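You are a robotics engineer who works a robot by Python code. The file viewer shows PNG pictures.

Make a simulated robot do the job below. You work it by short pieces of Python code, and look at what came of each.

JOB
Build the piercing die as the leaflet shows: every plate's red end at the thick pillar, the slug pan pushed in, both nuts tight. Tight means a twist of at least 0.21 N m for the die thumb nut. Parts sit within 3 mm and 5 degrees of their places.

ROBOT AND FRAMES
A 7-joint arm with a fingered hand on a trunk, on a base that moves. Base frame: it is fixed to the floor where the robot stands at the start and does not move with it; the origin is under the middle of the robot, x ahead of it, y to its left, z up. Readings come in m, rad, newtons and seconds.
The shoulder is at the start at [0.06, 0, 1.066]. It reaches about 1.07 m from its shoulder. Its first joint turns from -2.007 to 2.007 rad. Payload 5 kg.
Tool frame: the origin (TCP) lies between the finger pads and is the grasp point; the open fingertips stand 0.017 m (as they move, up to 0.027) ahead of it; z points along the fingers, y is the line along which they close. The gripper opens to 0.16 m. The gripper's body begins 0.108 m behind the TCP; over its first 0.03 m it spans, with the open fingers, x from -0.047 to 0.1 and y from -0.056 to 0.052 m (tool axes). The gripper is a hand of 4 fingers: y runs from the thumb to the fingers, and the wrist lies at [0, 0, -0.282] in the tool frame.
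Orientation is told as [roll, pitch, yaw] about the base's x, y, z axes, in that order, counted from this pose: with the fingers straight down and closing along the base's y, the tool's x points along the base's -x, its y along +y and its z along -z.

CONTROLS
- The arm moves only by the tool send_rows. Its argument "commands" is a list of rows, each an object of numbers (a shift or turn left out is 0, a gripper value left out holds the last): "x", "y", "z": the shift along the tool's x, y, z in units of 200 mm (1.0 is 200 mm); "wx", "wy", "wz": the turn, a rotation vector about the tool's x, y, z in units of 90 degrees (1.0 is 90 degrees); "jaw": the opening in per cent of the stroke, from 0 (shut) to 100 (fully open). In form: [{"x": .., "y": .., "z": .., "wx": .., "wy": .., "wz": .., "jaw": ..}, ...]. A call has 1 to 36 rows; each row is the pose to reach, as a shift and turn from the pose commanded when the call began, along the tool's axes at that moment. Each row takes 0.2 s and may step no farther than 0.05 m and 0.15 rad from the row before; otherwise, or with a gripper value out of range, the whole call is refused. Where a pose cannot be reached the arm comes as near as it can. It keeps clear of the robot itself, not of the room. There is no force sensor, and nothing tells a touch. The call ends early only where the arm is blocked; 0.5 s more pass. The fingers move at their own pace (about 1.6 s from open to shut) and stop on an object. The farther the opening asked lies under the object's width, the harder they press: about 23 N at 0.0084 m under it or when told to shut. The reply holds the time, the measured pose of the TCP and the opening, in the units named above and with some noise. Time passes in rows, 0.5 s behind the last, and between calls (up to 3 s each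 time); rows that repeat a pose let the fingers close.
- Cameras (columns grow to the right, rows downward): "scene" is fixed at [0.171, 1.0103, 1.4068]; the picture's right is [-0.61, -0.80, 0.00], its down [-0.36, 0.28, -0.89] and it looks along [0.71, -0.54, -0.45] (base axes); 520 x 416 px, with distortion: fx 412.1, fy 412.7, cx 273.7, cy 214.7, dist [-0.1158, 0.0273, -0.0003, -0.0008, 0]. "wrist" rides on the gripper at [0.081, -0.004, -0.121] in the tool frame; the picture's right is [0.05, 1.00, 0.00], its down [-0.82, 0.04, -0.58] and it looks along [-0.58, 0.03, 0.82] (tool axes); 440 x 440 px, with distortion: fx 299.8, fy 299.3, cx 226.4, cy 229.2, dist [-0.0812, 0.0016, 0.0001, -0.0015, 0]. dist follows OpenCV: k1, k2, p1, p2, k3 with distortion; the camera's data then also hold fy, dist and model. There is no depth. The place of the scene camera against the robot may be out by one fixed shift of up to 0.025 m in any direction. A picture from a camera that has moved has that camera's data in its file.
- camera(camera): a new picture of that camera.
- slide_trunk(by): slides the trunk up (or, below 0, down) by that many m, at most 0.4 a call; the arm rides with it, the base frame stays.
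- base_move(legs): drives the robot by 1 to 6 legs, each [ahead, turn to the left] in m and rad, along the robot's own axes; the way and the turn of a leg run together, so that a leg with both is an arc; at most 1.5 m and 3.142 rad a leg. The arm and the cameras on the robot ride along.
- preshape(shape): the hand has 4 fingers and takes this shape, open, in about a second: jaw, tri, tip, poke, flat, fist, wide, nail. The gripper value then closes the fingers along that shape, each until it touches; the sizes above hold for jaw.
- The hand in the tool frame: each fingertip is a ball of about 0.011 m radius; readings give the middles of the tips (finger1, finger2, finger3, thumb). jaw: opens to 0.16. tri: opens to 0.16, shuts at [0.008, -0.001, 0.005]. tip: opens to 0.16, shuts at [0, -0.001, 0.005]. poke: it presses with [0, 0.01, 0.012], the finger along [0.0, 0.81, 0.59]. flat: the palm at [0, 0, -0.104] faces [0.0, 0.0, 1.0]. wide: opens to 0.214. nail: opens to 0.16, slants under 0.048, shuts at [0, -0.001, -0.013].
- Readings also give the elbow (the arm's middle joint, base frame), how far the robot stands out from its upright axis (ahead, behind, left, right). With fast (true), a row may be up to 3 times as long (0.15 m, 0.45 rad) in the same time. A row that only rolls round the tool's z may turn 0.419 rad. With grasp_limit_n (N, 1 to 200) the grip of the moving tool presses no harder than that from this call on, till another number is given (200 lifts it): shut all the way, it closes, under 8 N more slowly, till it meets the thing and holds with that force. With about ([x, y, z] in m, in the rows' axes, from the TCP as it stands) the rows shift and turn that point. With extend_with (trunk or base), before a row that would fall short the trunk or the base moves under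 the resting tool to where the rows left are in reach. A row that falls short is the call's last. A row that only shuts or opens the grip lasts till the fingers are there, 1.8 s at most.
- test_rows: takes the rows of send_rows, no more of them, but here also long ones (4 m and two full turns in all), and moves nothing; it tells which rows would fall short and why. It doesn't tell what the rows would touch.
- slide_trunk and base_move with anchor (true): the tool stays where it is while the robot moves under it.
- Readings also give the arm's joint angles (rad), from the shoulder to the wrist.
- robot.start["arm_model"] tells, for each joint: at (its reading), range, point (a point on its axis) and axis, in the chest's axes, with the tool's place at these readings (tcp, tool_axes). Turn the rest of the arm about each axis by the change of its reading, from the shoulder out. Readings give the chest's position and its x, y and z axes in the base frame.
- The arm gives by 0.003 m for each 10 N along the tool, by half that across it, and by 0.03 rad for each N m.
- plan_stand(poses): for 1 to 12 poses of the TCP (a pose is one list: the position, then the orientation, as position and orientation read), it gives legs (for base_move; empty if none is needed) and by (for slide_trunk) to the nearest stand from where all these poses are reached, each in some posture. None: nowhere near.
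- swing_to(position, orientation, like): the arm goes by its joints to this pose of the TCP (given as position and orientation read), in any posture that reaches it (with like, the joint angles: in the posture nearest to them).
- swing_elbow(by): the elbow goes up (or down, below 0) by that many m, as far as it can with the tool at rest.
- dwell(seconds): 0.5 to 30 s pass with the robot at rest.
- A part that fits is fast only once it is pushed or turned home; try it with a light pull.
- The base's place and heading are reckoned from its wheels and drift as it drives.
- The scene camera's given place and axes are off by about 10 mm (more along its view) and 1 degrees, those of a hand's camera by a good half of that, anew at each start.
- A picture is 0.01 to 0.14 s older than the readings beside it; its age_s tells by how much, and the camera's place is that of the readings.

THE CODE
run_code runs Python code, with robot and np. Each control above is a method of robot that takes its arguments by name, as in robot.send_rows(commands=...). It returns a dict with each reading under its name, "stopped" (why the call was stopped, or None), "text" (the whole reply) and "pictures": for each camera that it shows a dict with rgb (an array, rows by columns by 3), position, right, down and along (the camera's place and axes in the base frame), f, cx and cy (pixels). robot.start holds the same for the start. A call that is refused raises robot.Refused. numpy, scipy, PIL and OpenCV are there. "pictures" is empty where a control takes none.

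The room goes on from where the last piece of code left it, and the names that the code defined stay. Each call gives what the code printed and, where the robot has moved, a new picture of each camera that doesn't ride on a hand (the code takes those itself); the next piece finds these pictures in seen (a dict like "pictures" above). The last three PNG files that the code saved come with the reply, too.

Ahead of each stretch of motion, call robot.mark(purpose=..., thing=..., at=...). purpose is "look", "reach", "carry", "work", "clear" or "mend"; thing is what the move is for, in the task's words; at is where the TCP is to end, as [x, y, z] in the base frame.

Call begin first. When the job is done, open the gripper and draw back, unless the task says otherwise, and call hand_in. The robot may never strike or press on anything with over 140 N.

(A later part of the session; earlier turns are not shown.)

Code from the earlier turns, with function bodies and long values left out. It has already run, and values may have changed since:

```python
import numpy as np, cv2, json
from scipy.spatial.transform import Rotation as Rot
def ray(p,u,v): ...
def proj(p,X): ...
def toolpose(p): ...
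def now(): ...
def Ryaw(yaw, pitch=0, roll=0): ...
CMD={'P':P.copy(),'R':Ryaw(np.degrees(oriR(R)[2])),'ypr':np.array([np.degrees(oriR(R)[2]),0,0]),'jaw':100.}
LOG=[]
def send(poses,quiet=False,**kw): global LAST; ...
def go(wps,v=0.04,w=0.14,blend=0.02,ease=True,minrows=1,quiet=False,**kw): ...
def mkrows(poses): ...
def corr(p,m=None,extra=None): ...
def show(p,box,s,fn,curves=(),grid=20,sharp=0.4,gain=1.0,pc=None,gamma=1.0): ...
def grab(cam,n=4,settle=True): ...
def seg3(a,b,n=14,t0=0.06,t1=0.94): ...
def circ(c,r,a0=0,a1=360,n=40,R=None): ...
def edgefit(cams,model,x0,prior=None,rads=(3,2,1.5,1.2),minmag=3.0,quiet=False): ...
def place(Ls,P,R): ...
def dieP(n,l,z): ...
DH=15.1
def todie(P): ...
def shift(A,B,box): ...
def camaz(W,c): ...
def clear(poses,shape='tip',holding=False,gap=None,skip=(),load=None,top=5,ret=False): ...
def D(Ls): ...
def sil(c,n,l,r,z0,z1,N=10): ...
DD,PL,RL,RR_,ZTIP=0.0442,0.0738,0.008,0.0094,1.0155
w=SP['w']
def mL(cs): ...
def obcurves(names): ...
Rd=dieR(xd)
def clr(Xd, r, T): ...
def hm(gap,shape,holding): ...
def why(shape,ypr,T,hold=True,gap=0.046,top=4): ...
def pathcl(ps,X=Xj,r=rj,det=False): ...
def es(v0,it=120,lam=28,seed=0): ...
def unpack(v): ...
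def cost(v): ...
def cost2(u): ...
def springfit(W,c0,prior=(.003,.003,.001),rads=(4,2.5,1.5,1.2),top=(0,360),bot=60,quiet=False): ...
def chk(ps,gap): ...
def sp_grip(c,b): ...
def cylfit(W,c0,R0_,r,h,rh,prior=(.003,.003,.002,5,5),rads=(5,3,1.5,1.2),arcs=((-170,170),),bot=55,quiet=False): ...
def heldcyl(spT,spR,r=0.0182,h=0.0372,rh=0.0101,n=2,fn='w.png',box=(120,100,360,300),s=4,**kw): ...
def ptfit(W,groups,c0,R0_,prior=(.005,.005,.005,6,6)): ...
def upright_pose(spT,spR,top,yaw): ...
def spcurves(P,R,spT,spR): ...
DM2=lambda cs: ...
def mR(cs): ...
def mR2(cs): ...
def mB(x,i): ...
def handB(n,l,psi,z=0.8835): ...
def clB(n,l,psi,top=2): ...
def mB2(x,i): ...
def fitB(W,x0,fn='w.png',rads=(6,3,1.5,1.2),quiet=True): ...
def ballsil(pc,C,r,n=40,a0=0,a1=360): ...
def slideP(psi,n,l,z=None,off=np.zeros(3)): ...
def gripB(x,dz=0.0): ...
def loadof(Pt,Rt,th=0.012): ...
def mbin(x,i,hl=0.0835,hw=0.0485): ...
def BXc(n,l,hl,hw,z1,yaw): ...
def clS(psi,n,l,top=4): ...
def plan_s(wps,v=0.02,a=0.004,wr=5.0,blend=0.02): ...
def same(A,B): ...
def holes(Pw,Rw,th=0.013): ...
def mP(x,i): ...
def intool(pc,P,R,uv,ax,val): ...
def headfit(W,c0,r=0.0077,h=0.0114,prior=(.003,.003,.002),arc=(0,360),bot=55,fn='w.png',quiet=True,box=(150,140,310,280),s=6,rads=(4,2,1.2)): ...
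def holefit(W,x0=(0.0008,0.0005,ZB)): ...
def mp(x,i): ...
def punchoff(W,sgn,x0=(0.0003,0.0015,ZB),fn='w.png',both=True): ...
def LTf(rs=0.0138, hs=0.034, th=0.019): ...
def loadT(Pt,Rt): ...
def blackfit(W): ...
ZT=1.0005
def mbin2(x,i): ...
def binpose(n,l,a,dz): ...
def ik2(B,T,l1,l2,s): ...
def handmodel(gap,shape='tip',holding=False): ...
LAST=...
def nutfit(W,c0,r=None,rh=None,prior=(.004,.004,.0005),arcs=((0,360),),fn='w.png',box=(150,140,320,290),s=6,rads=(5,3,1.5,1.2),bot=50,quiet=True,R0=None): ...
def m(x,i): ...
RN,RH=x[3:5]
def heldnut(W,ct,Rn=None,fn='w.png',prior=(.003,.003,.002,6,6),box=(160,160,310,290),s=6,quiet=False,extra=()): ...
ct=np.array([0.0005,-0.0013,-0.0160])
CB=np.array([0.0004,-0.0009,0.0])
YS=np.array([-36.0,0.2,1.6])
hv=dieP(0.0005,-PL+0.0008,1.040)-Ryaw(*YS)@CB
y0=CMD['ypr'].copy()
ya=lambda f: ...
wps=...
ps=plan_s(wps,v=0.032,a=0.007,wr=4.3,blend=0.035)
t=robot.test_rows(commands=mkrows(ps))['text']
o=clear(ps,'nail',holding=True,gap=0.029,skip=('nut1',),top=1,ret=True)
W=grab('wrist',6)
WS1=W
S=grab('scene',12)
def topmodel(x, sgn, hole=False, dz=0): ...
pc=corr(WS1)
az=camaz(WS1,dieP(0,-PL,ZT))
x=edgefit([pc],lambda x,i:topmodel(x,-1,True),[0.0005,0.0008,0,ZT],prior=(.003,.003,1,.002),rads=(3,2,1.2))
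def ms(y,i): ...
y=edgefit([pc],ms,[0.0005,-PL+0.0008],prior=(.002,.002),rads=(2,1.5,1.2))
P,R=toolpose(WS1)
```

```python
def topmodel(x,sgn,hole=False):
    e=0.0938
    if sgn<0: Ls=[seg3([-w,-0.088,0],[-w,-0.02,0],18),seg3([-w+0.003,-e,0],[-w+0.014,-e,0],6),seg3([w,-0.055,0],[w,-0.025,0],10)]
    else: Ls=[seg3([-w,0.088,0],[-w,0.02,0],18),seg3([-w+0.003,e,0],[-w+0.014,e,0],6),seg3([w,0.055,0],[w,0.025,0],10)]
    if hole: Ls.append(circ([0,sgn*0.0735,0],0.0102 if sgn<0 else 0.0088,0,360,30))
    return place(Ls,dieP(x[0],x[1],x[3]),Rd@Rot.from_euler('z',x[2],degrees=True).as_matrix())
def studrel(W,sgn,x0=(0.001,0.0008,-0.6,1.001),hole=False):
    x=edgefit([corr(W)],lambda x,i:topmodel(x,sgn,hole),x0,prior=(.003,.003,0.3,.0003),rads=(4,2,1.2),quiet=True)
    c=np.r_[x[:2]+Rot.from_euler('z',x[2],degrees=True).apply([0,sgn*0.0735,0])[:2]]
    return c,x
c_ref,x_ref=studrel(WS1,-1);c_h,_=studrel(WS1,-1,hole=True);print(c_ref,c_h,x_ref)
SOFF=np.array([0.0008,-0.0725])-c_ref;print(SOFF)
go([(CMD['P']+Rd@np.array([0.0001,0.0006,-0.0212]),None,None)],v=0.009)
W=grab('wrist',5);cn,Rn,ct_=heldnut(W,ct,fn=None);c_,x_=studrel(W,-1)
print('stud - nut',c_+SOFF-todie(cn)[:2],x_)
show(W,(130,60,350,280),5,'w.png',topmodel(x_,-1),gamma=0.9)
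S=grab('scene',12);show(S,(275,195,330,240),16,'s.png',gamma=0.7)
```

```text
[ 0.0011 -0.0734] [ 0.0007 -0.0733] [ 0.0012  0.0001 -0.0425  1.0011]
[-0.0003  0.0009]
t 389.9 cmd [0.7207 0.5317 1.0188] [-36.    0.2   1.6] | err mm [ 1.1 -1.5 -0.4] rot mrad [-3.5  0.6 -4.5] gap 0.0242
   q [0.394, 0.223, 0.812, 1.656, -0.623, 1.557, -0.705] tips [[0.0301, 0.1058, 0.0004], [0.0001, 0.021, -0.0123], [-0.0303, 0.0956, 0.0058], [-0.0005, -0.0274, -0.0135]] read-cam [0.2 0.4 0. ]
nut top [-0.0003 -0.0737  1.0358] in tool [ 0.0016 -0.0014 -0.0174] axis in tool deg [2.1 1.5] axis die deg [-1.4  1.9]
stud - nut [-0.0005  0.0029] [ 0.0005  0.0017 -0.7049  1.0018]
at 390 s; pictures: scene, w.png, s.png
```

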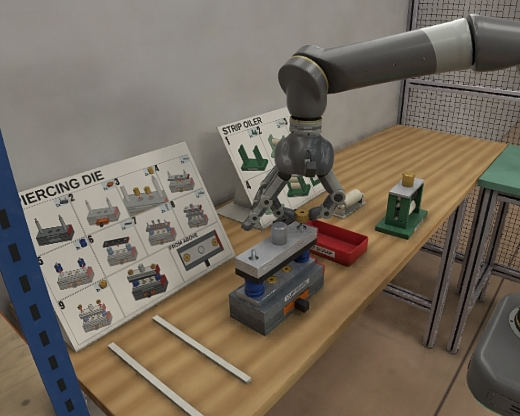

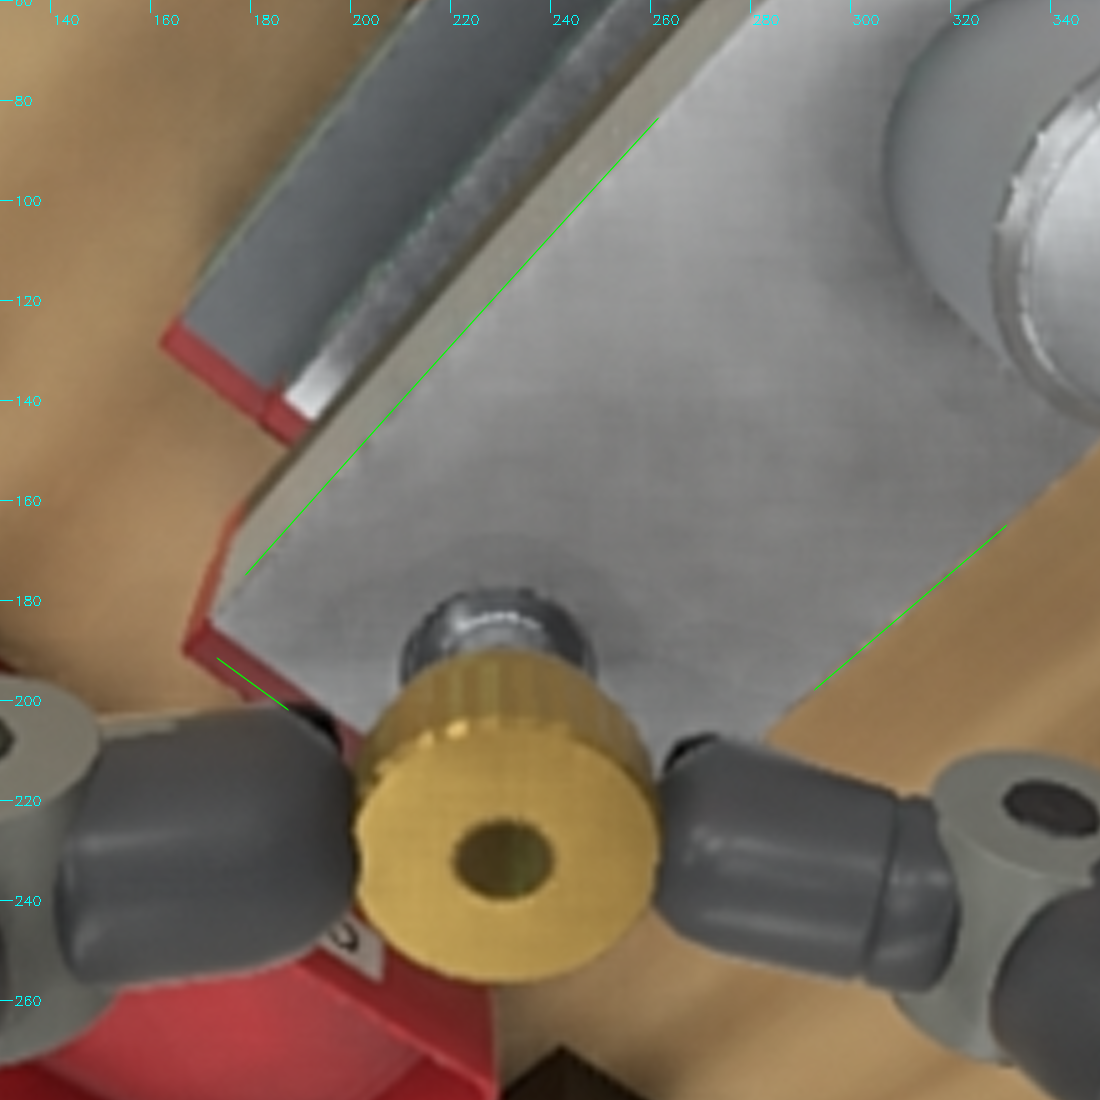

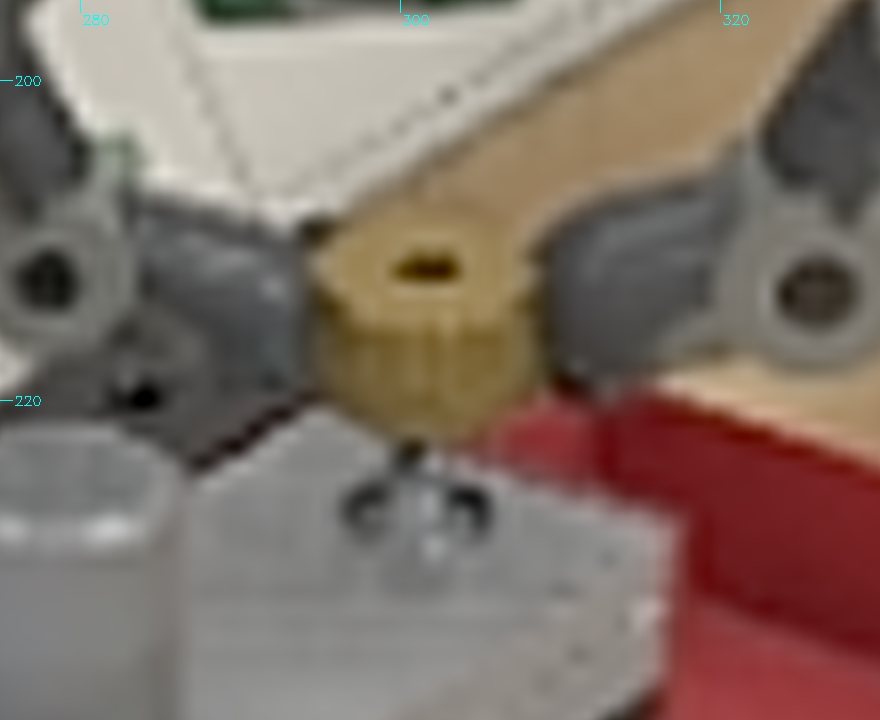

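```python
def holearc(W,sgn,x0=(0.001,0.0007),span=85,z=1.001):
    pc=corr(W);az=camaz(W,dieP(0,sgn*PL,z))-DH;r=0.0102 if sgn<0 else 0.0088
    m=lambda x,i: D([circ([x[0],x[1]+sgn*0.0735,z],r,az-span,az+span,30)])
    x=edgefit([pc],m,x0,prior=(.003,.003),rads=(3,2,1.2),quiet=True);return np.array([x[0],x[1]+sgn*0.0735]),m(x,0)
h1,_=holearc(WS1,-1);h2,c2=holearc(W,-1);print('hole arc',h1,h2)
S=grab('scene',30);sc=corr(S)
def darkc(S,u,v,rx=3.2,ry=1.6):
    g=S['rgb'].mean(2);yy,xx=np.mgrid[:g.shape[0],:g.shape[1]];k=((xx+.5-u)/rx)**2+((yy+.5-v)/ry)**2<1
    wt=np.clip(np.percentile(g[k],85)-g[k],0,None)**1.5;return np.array([((xx+.5)[k]*wt).sum(),((yy+.5)[k]*wt).sum()])/wt.sum()
un=darkc(S,301.7,211.7);print(un)
xs_=edgefit([sc],lambda x,i:D([circ([x[0],x[1],1.001],0.0102,0,360,30)]),[0.001,-0.073],prior=(.004,.004),rads=(1.5,1.2),quiet=True);print('scene hole',xs_,proj(sc,dieP(*xs_,1.001)[None]))
dsc=dieP(*xs_,0)-dieP(*h2,0);sc2=dict(sc,position=sc['position']-dsc)
def holec(W):
    P,R=toolpose(W);c0=P+R@ct
    x=edgefit([corr(W)],lambda x,i:[circ(c0+np.r_[x[:2],0],x[2],n=30)],[0,0,RH],prior=(.003,.003,.001),rads=(3,2,1.2),quiet=True)
    return c0+np.r_[x[:2],0]
cw=holec(W);pc=corr(W);d1=cw-pc['position'];d1/=np.linalg.norm(d1);d2=ray(sc2,*un);d2/=np.linalg.norm(d2)
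t_=np.linalg.lstsq(np.c_[d1,-d2],sc2['position']-pc['position'],rcond=None)[0];X1=pc['position']+t_[0]*d1;X2=sc2['position']+t_[1]*d2
P,R=toolpose(W);print('nut top',todie(X1),todie(X2),'in tool',R.T@(X1-P),'with ct depth',todie(cw))
show(W,(180,160,290,270),9,'w.png',c2,gamma=0.9)
```

```text
hole arc [ 0.0007 -0.0729] [-0.0003 -0.0736]
[302.2149 212.2099]
scene hole [-0.0019 -0.071 ] [[301.0001 226.9209]]
nut top [ 0.0009 -0.0749  1.0337] [-0.0008 -0.0758  1.0334] in tool [ 0.     -0.0013 -0.0153] with ct depth [ 0.0005 -0.0746  1.0344]
at 390 s; pictures: w.png
```

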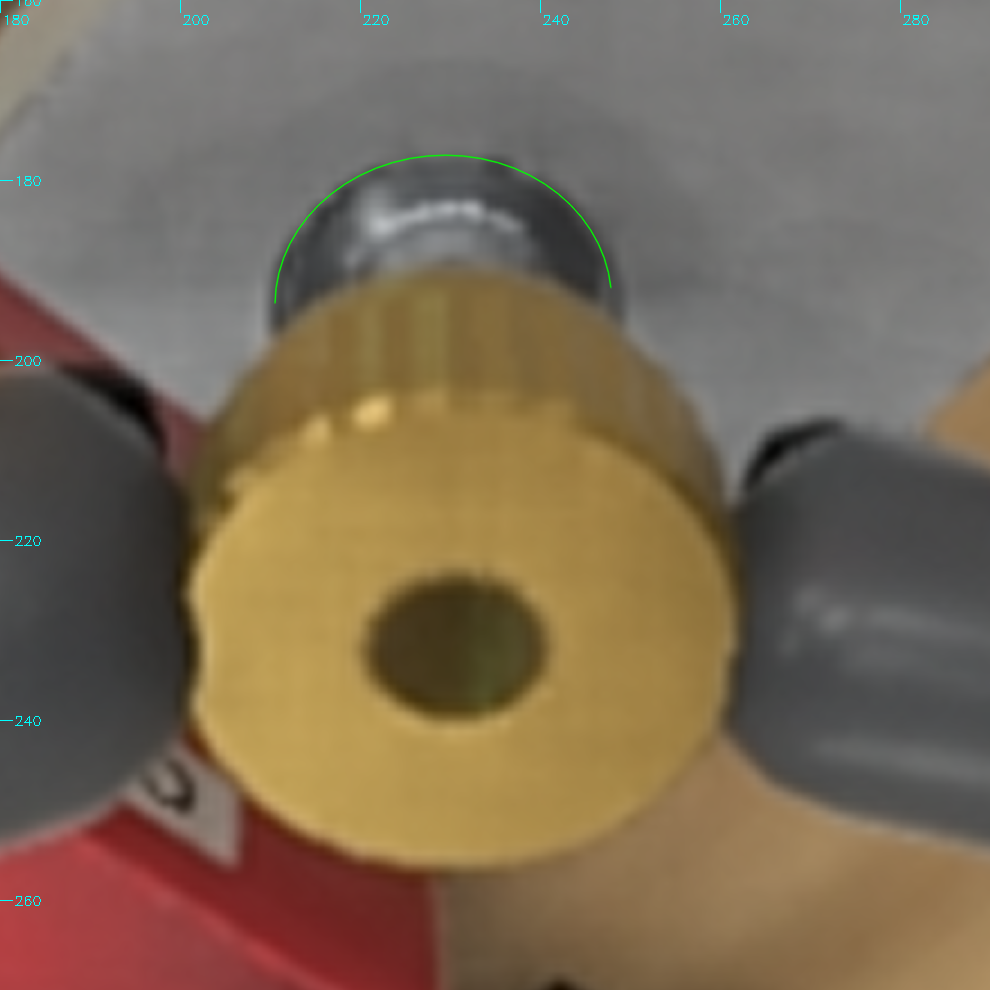

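```python
ct=np.array([0.0,-0.0013,-0.0153])
y=CMD['ypr'].copy();t1=CMD['P']+Rd@np.array([-0.0006,0.0011,0.0003])
send([(t1,y,0),(t1+[0,0,-0.002],y,0),(t1+[0,0,-0.004],y,0),(t1+[0,0,-0.006],y,0)])
def nutstate(W,sgn,fn='w.png',arc=True):
    P,R=toolpose(W);pc=corr(W);c=holec(W);uv=proj(pc,c[None])[0]
    s=f'TCP z {P[2]:.4f} hole px {np.round(uv,1)} nut(die) {np.round(todie(c),4)}'
    cur=[]
    if arc:
        h,cur=holearc(W,sgn,span=60);s+=f' plate hole {np.round(h,4)}'
    print(s)
    if fn: show(W,(150,140,320,290),6,fn,cur,gamma=0.9)
W=grab('wrist',5);nutstate(W,-1)
S=grab('scene',12);show(S,(275,195,330,240),16,'s.png',gamma=0.7)
```

```text
t 391.0 cmd [0.7198 0.5326 1.0131] [-36.    0.2   1.6] | err mm [ 1.9 -0.1 -0.7] rot mrad [-3.1 -1.5 -3.3] gap 0.0242
   q [0.393, 0.225, 0.812, 1.67, -0.616, 1.538, -0.693] tips [[0.0301, 0.1058, 0.0004], [0.0001, 0.021, -0.0123], [-0.0303, 0.0956, 0.0058], [-0.0005, -0.0274, -0.0135]] read-cam [-0.4 -0.3  1. ]
TCP z 1.0124 hole px [230.9 231.9] nut(die) [ 0.0014 -0.0725  1.0276] plate hole [ 0.001  -0.0725]
at 391 s; pictures: scene, w.png, s.png
```

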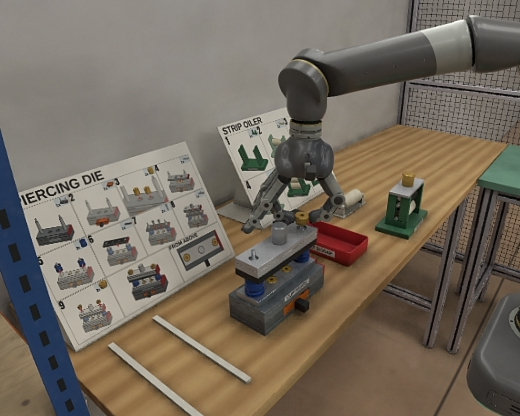

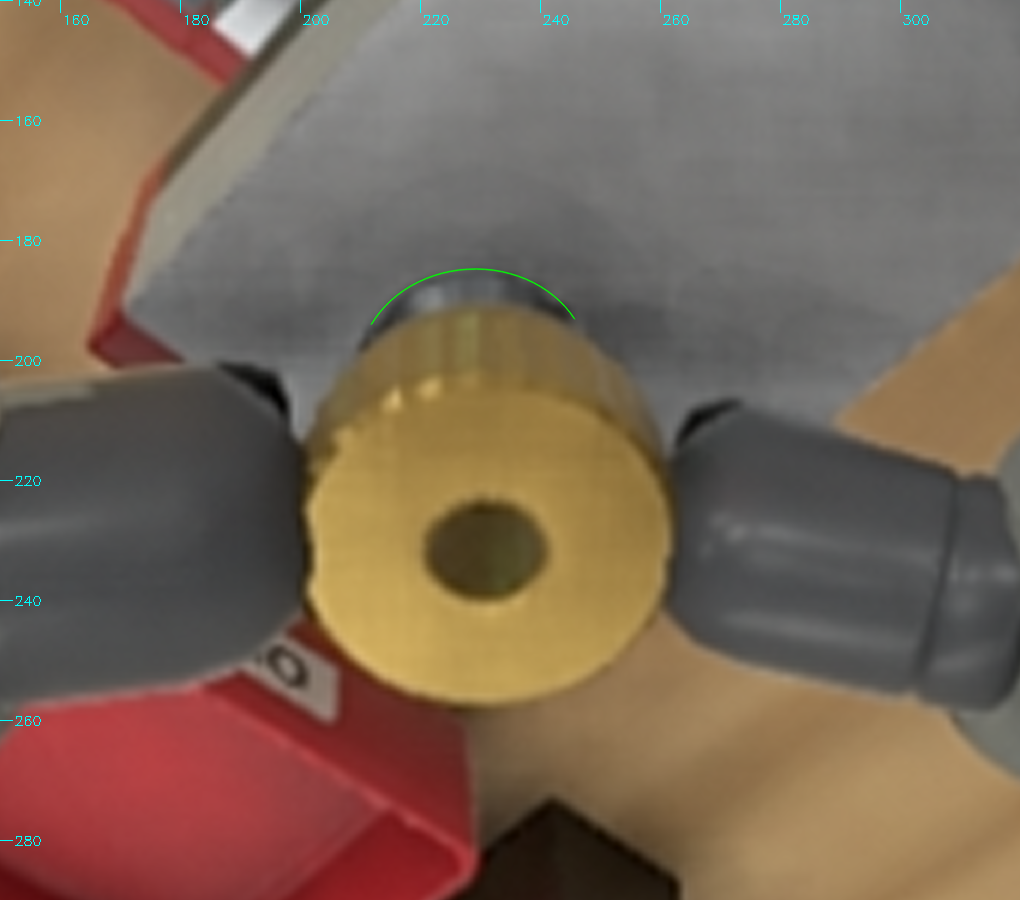

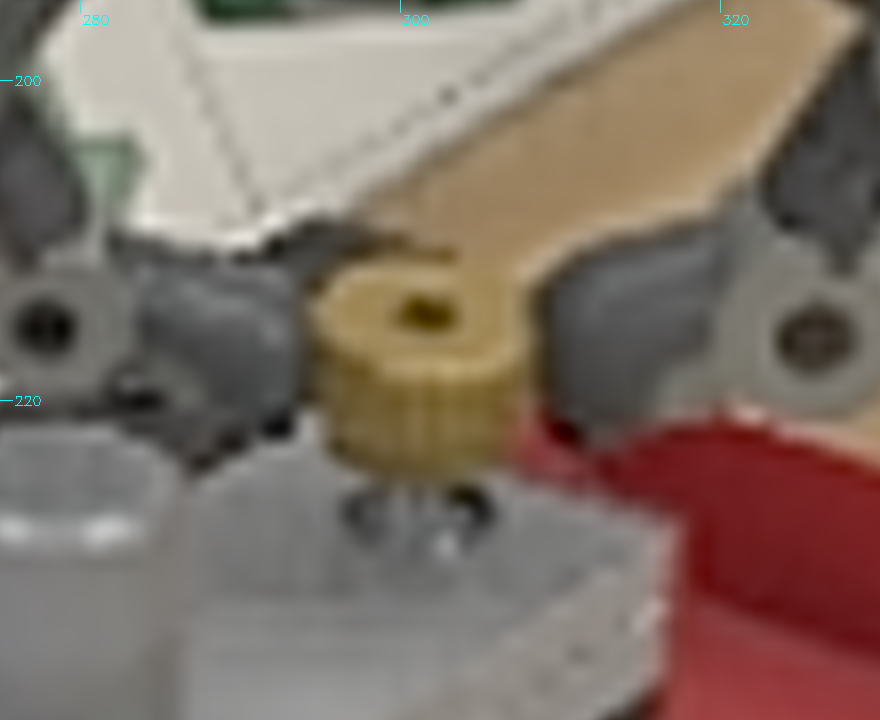

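```python
y=CMD['ypr'].copy();t1=CMD['P'].copy()
send([(t1+[0,0,-0.002],y,0),(t1+[0,0,-0.004],y,0)])
W=grab('wrist',5);nutstate(W,-1,arc=False)
S=grab('scene',12);show(S,(275,195,330,240),16,'s.png',gamma=0.7)
```

```text
t 391.9 cmd [0.7198 0.5326 1.0091] [-36.    0.2   1.6] | err mm [ 1.2  0.7 -0.9] rot mrad [-3.7 -1.2 -4.7] gap 0.0242
   q [0.391, 0.227, 0.81, 1.679, -0.614, 1.525, -0.684] tips [[0.0301, 0.1058, 0.0004], [0.0001, 0.021, -0.0123], [-0.0303, 0.0956, 0.0058], [-0.0005, -0.0274, -0.0135]] read-cam [ 0.1 -3.1 -0.3]
TCP z 1.0082 hole px [231.  232.6] nut(die) [ 0.0012 -0.0718  1.0234]
at 392 s; pictures: scene, w.png, s.png
```

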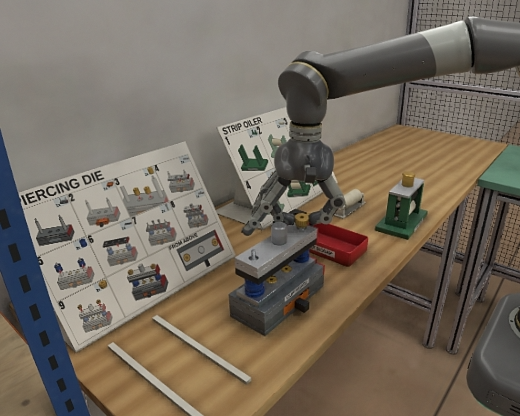

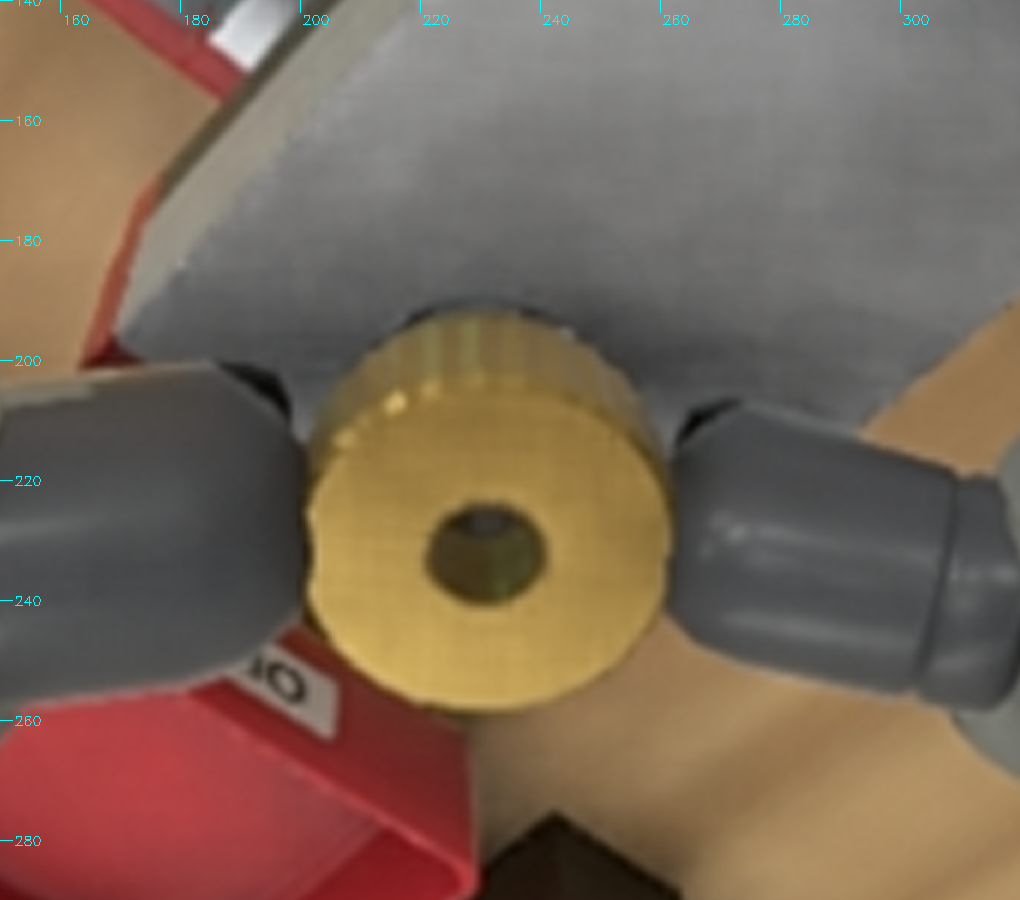

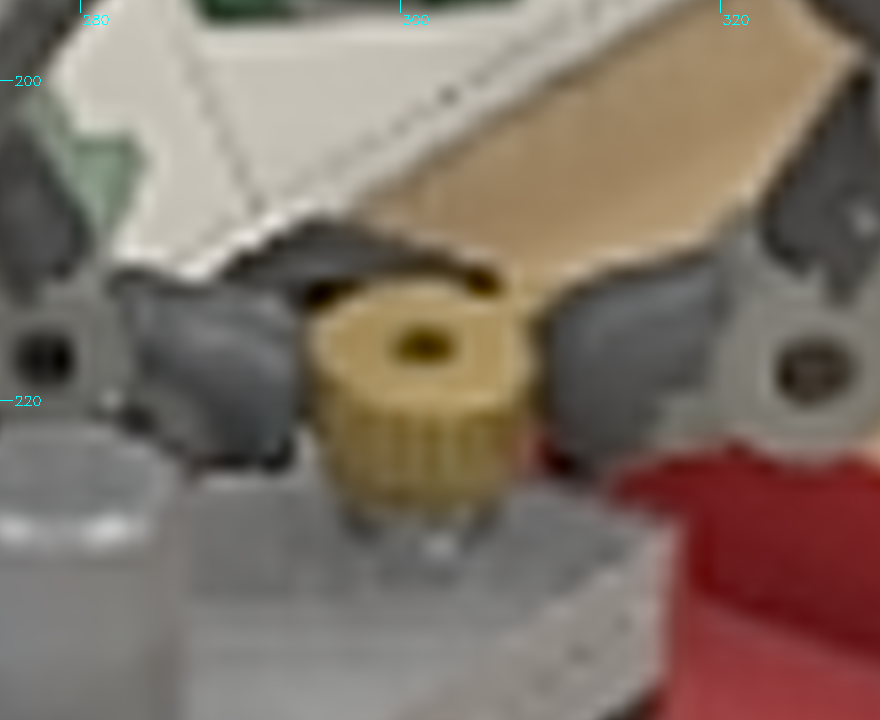

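```python
y=CMD['ypr'].copy();t1=CMD['P']+Rd@np.array([-0.0002,-0.0004,0])
send([(t1+[0,0,-0.002],y,0),(t1+[0,0,-0.0035],y,0)])
W=grab('wrist',5);nutstate(W,-1,arc=False)
S=grab('scene',12);show(S,(275,195,330,240),16,'s.png',gamma=0.7)
```

```text
t 392.4 cmd [0.7197 0.5322 1.0056] [-36.    0.2   1.6] | err mm [0.8 0.2 0.5] rot mrad [-1.4  1.2 -4.7] gap 0.0242
   q [0.391, 0.23, 0.808, 1.681, -0.613, 1.52, -0.682] tips [[0.0301, 0.1058, 0.0004], [0.0001, 0.021, -0.0123], [-0.0303, 0.0956, 0.0058], [-0.0005, -0.0274, -0.0135]] read-cam [ 1.6 -1.2  1.6]
TCP z 1.0061 hole px [230.8 233.5] nut(die) [ 0.0008 -0.073   1.0214]
at 392 s; pictures: scene, w.png, s.png
```

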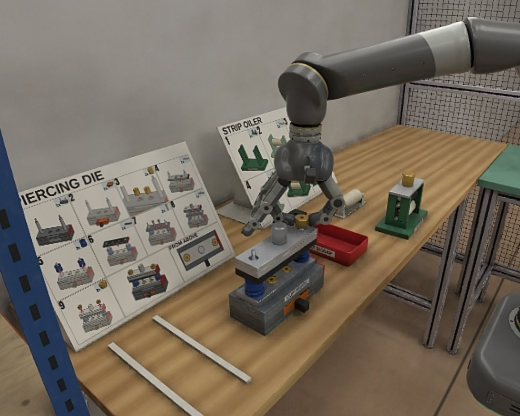

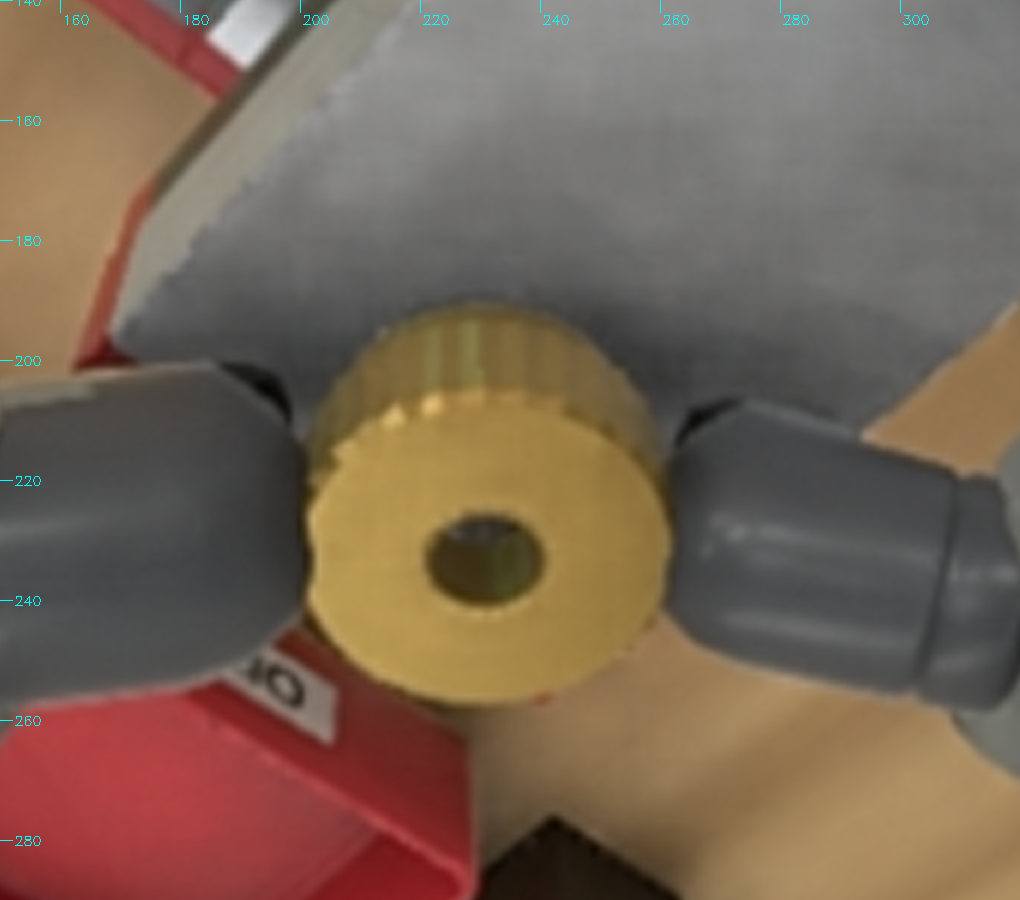

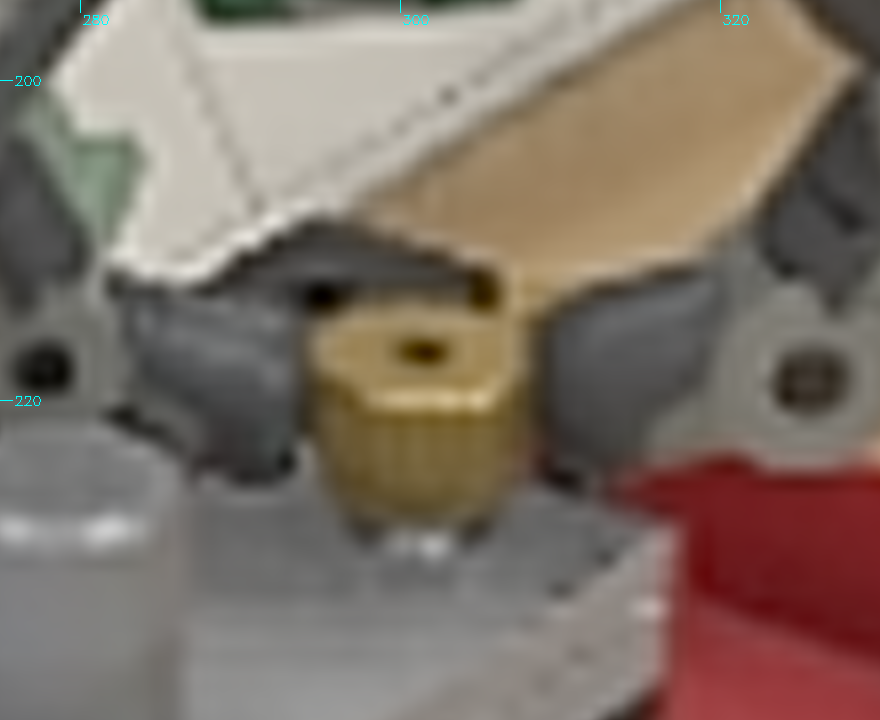

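```python
PIV=np.array([0.0,-0.0013,-0.010])
def turnposes(y1,dz=0.0,step=8.0,jaw=None,tilt=None):
    y0=CMD['ypr'].copy();pv=CMD['P']+CMD['R']@PIV;n=int(np.ceil(abs(y1-y0[0])/step));out=[]
    yE=np.r_[y1,y0[1:] if tilt is None else tilt]
    for i in range(1,n+1):
        y=y0+(yE-y0)*i/n;out.append((pv+[0,0,dz*i/n]-Ryaw(*y)@PIV,y,CMD['jaw'] if jaw is None else jaw))
    return out
ps=turnposes(-132,-0.0004)
clear(ps,'nail',holding=True,gap=0.029,skip=('nut1','pilR'),top=3)
robot.mark(purpose='work',thing='thumb nut',at=ps[-1][0].tolist())
S_a=S;W_a=W
send(ps)
W=grab('wrist',5);nutstate(W,-1,arc=False)
S=grab('scene',12);show(S,(275,195,330,240),16,'s.png',gamma=0.7)
```

```text
clear: [('top', 5, 'thumb', 11), ('shank', 9, 'thumb', 11), ('punchR', 23, 'thumb', 11)] rows 12
t 395.2 cmd [0.7199 0.5298 1.0052] [-132.     0.2    1.6] | err mm [0.7 0.1 0.8] rot mrad [ 5.1 -1.3  2.6] gap 0.0245
   q [0.206, 0.209, 0.604, 1.672, -0.599, 1.539, 0.955] tips [[0.0301, 0.1058, 0.0004], [0.0001, 0.021, -0.0123], [-0.0303, 0.0956, 0.0058], [0.0003, -0.0259, -0.0143]] read-cam [ 1.  -1.8  0.7]
TCP z 1.0060 hole px [231.9 234. ] nut(die) [-0.0005 -0.0735  1.0213]
at 395 s; pictures: scene, w.png, s.png
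```

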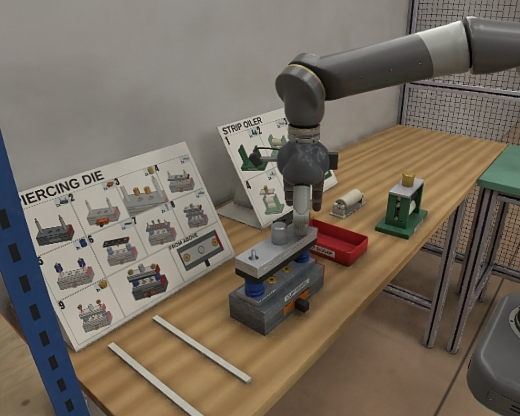

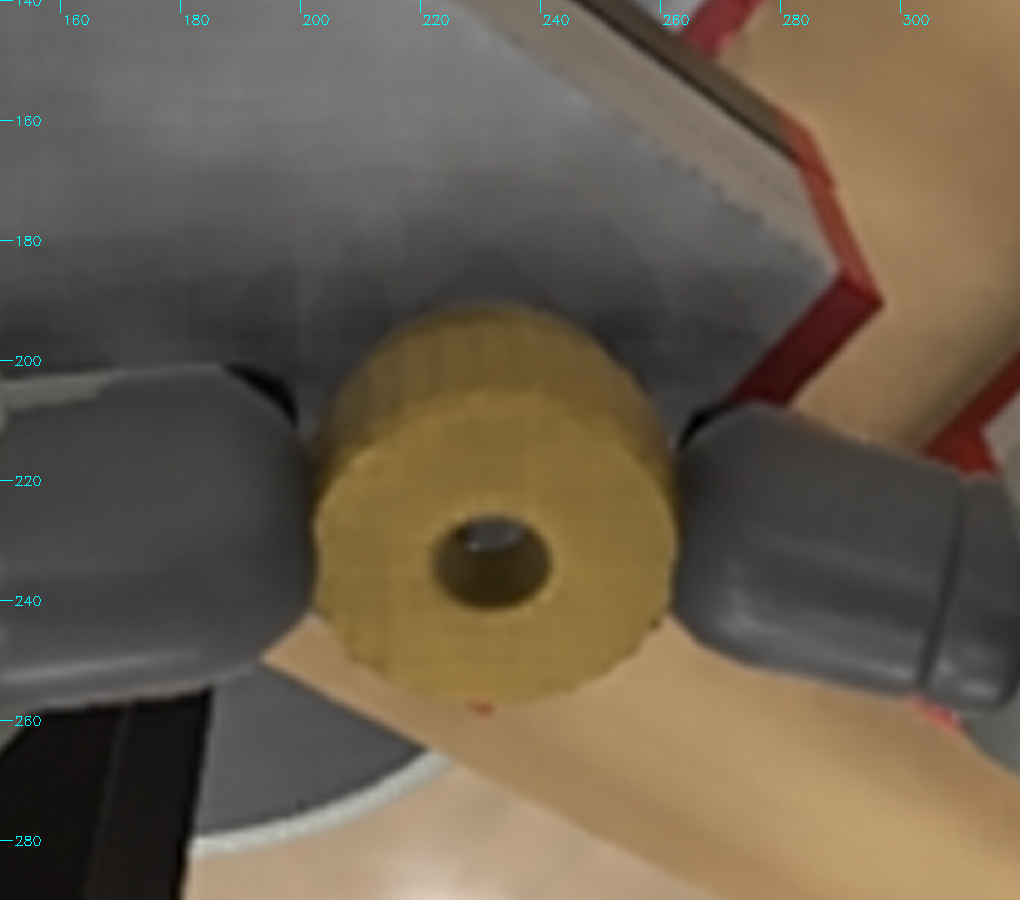

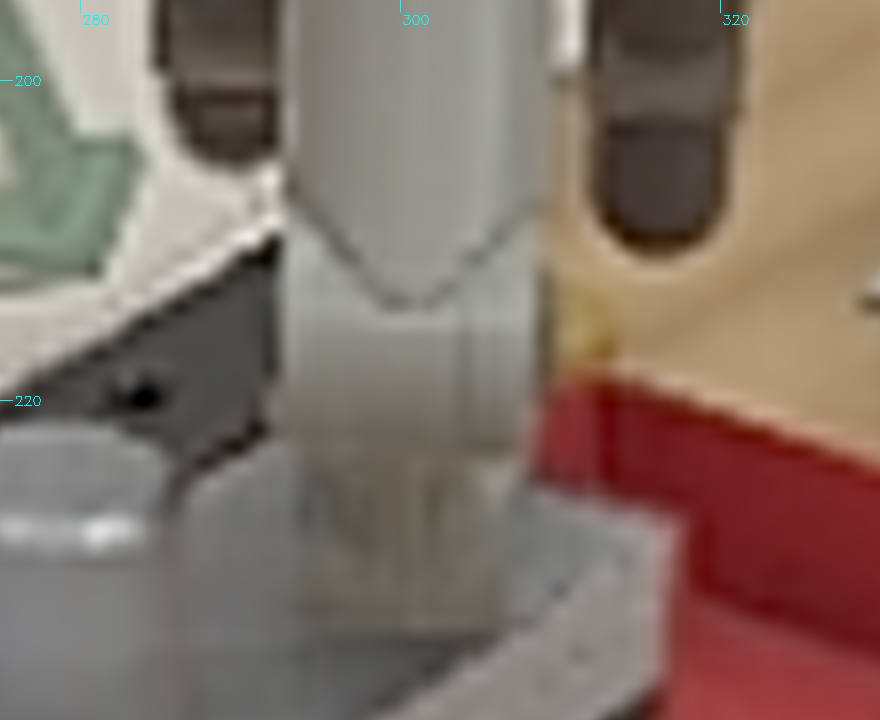

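```python
def send_about(poses,piv=PIV,**kw):
    """poses are TCP poses; rows are given for the pivot point"""
    global LAST
    rows=mkrows(poses);p0=CMD['P']+CMD['R']@piv
    for row,(P,y,j) in zip(rows,poses):
        d=CMD['R'].T@(P+Ryaw(*y)@piv-p0)/0.2
        row.update(x=round(float(d[0]),6),y=round(float(d[1]),6),z=round(float(d[2]),6))
    r=robot.send_rows(commands=rows,about=[float(v) for v in piv],**kw);LAST=r
    P,y,j=poses[-1];CMD.update(P=np.array(P,float),ypr=np.array(y,float),R=Ryaw(*y),jaw=j)
    if r['stopped']: print('STOPPED',r['text'])
    Pm,Rm=now();LOG.append((CMD['P'].copy(),CMD['ypr'].copy(),Pm,Rm,{k:v for k,v in r.items() if k!='pictures'}))
    print('t',r['t'],'cmd',CMD['P'],CMD['ypr'],'| err mm',np.round((Pm-CMD['P'])*1000,1),'rot mrad',np.round(Rot.from_matrix(Rm@CMD['R'].T).as_rotvec()*1000,1),'gap',r['finger_gap'])
    print('   tips',r['fingertips'],'yaw read',r['orientation'])
    return r
def at_pivot(pv,yaw,jaw):
    y=np.array([yaw,0.0,0.0]);return (pv-Ryaw(*y)@PIV,y,float(jaw))
def sweep(pv,y0,y1,jaw,step=23.5):
    n=int(np.ceil(abs(y1-y0)/step));return [at_pivot(pv,y0+(y1-y0)*i/n,jaw) for i in range(1,n+1)]
PV=dieP(0.0002,-0.0731,1.0150)
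print(todie(CMD['P']+CMD['R']@PIV))
JO=24.0
ps=[(CMD['P'].copy(),CMD['ypr'].copy(),JO),at_pivot(PV,-130,JO)]+sweep(PV,-130,-36,JO)
clear(ps,'nail',holding=True,skip=('nut1','pilR'),top=3)
send_about(ps)
W=grab('wrist',6);nutstate(W,-1,arc=False)
S=grab('scene',20);show(S,(275,195,330,240),16,'s.png',gamma=0.7)
```

```text
[-0.0005 -0.0724  1.0152]
clear: [('top', 5, 'thumb', 0), ('shank', 9, 'thumb', 0), ('punchR', 22, 'thumb', 0)] rows 6
t 397.9 cmd [0.7204 0.5315 1.005 ] [-36.   0.   0.] | err mm [ 0.1  1.  -0.6] rot mrad [ 2.7 -1.4  0.4] gap 0.0381
   tips [[0.0302, 0.1237, -0.0141], [-0.0005, 0.0298, -0.0121], [-0.0295, 0.1251, -0.0142], [0.0002, -0.0319, -0.0137]] yaw read [0.002, 0.001, -0.624]
TCP z 1.0044 hole px [232.  232.7] nut(die) [ 0.0012 -0.0721  1.0197]
at 398 s; pictures: scene, w.png, s.png
```

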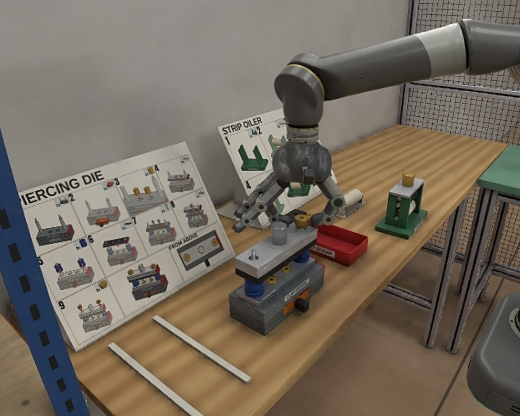

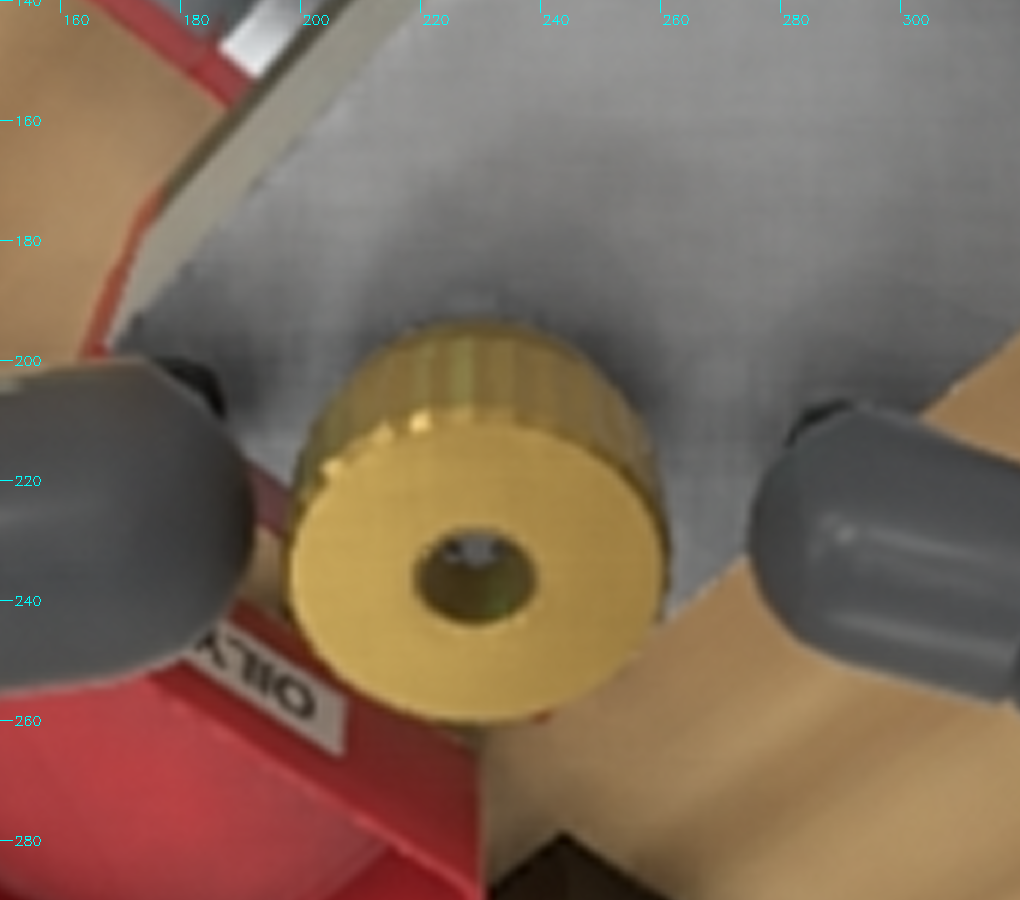

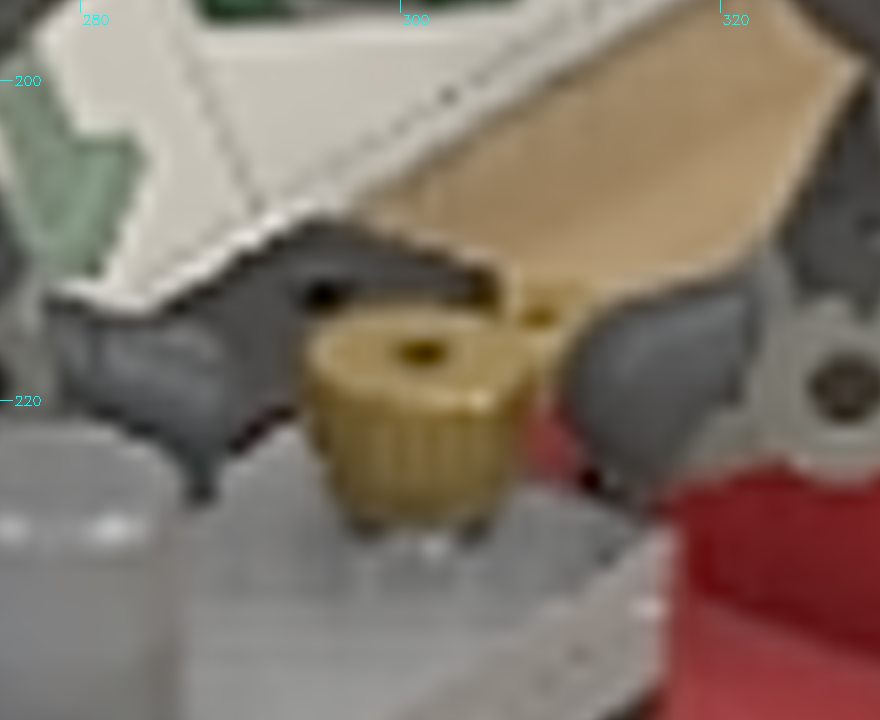

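```python
def nutv(S,u,v):
    c=np.array([u,v])
    for _ in range(4): c=darkc(S,c[0],c[1],3.0,1.7)
    return c
print(nutv(S_a,301.8,217.4),nutv(S,301.8,217.4),shift(S_a,S,(296,215,308,224)))
sc=corr(S);print(proj(sc,dieP(0,-PL,1.02)[None])-proj(sc,dieP(0,-PL,1.021)[None]))
# stud tip depth inside the hole, wrist picture
def tipdepth(W,u,v):
    g=cv2.GaussianBlur(W['rgb'].astype(np.float32),(0,0),0.5);b=g[...,2]/(g.sum(2)+1);col=b[:,int(u)-2:int(u)+3].mean(1);return np.round(col[int(v)-10:int(v)+10],3)
print(tipdepth(W_a,230.8,233.5));print(tipdepth(W,229.2,236.2))
NS=[S]
```

```text
[301.9056 217.4906] [301.8788 217.6323] (array([-0.02, -0.  ]), 0.958)
[[-0.0109  0.4447]]
[0.186 0.194 0.199 0.204 0.224 0.262 0.271 0.249 0.208 0.172 0.157 0.153 0.152 0.153 0.153 0.148 0.129 0.129 0.17  0.192]
[0.187 0.197 0.207 0.237 0.278 0.305 0.313 0.301 0.265 0.205 0.167 0.156 0.155 0.154 0.154 0.152 0.136 0.126 0.167 0.19 ]
at 398 s; pictures: none, as the robot has not moved
```

```python
def stroke(pv,y0,y1,lim=10,hold=1,back=True,pv2=None):
    ps=[at_pivot(pv,y0,JO)] if np.linalg.norm(at_pivot(pv,y0,JO)[0]-CMD['P'])>2e-4 else []
    ps+=[at_pivot(pv,y0,0)]*(1+hold)+sweep(pv,y0,y1,0)
    if back: ps+=[at_pivot(pv,y1,0),at_pivot(pv,y1,JO)]+sweep(pv,y1,y0,JO)
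    return send_about(ps,grasp_limit_n=lim)
def nutpx(W,z):
    P,R=toolpose(W);c0=dieP(*STUD,z)
    x=edgefit([corr(W)],lambda x,i:[circ(c0+np.r_[x[:2],0],RH,n=30)],[0,0],prior=(.003,.003),rads=(5,3,2,1.2),quiet=True)
    return np.round(R.T@(c0+np.r_[x[:2],0]-P),4)
STUD=(0.0004,-0.0728);PV=dieP(*STUD,1.0137)
for k in range(3):
    stroke(PV,-36,-130)
    S=grab('scene',20);NS.append(S);W=grab('wrist',3,False)
    print('   nut v',np.round(nutv(S,301.8,217.8),2),'in tool',nutpx(W,1.021))
show(W,(150,140,320,290),6,'w.png',gamma=0.9);show(S,(275,195,330,240),16,'s.png',gamma=0.7)
```

```text
t 402.7 cmd [0.7205 0.5318 1.0037] [-36.   0.   0.] | err mm [ 1.   0.2 -0.7] rot mrad [2.7 1.8 5.3] gap 0.0385
   tips [[0.0296, 0.1228, -0.0149], [-0.0005, 0.0298, -0.0121], [-0.0302, 0.1227, -0.0135], [0.0002, -0.0319, -0.0137]] yaw read [0.002, 0.002, -0.622]
   nut v [301.98 217.78] in tool [-0.0016 -0.0016 -0.018 ]
t 407.4 cmd [0.7205 0.5318 1.0037] [-36.   0.   0.] | err mm [-0.1  1.4  0.1] rot mrad [ 1.8 -4.1  8.7] gap 0.0384
   tips [[0.0299, 0.1244, -0.0153], [-0.0005, 0.0298, -0.0121], [-0.03, 0.1236, -0.0148], [0.0002, -0.0319, -0.0137]] yaw read [0.004, -0.002, -0.619]
   nut v [302.1  217.88] in tool [-0.0017 -0.0023 -0.0172]
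t 412.0 cmd [0.7205 0.5318 1.0037] [-36.   0.   0.] | err mm [ 0.7  0.6 -0.6] rot mrad [-3.5 -0.3  3.7] gap 0.0378
   tips [[0.0307, 0.1228, -0.0137], [0.0002, 0.0291, -0.0117], [-0.03, 0.1236, -0.0148], [0.0002, -0.0319, -0.0137]] yaw read [-0.004, 0.0, -0.624]
   nut v [302.3 218.1] in tool [-0.0015 -0.0024 -0.0179]
at 412 s; pictures: scene, w.png, s.png
```

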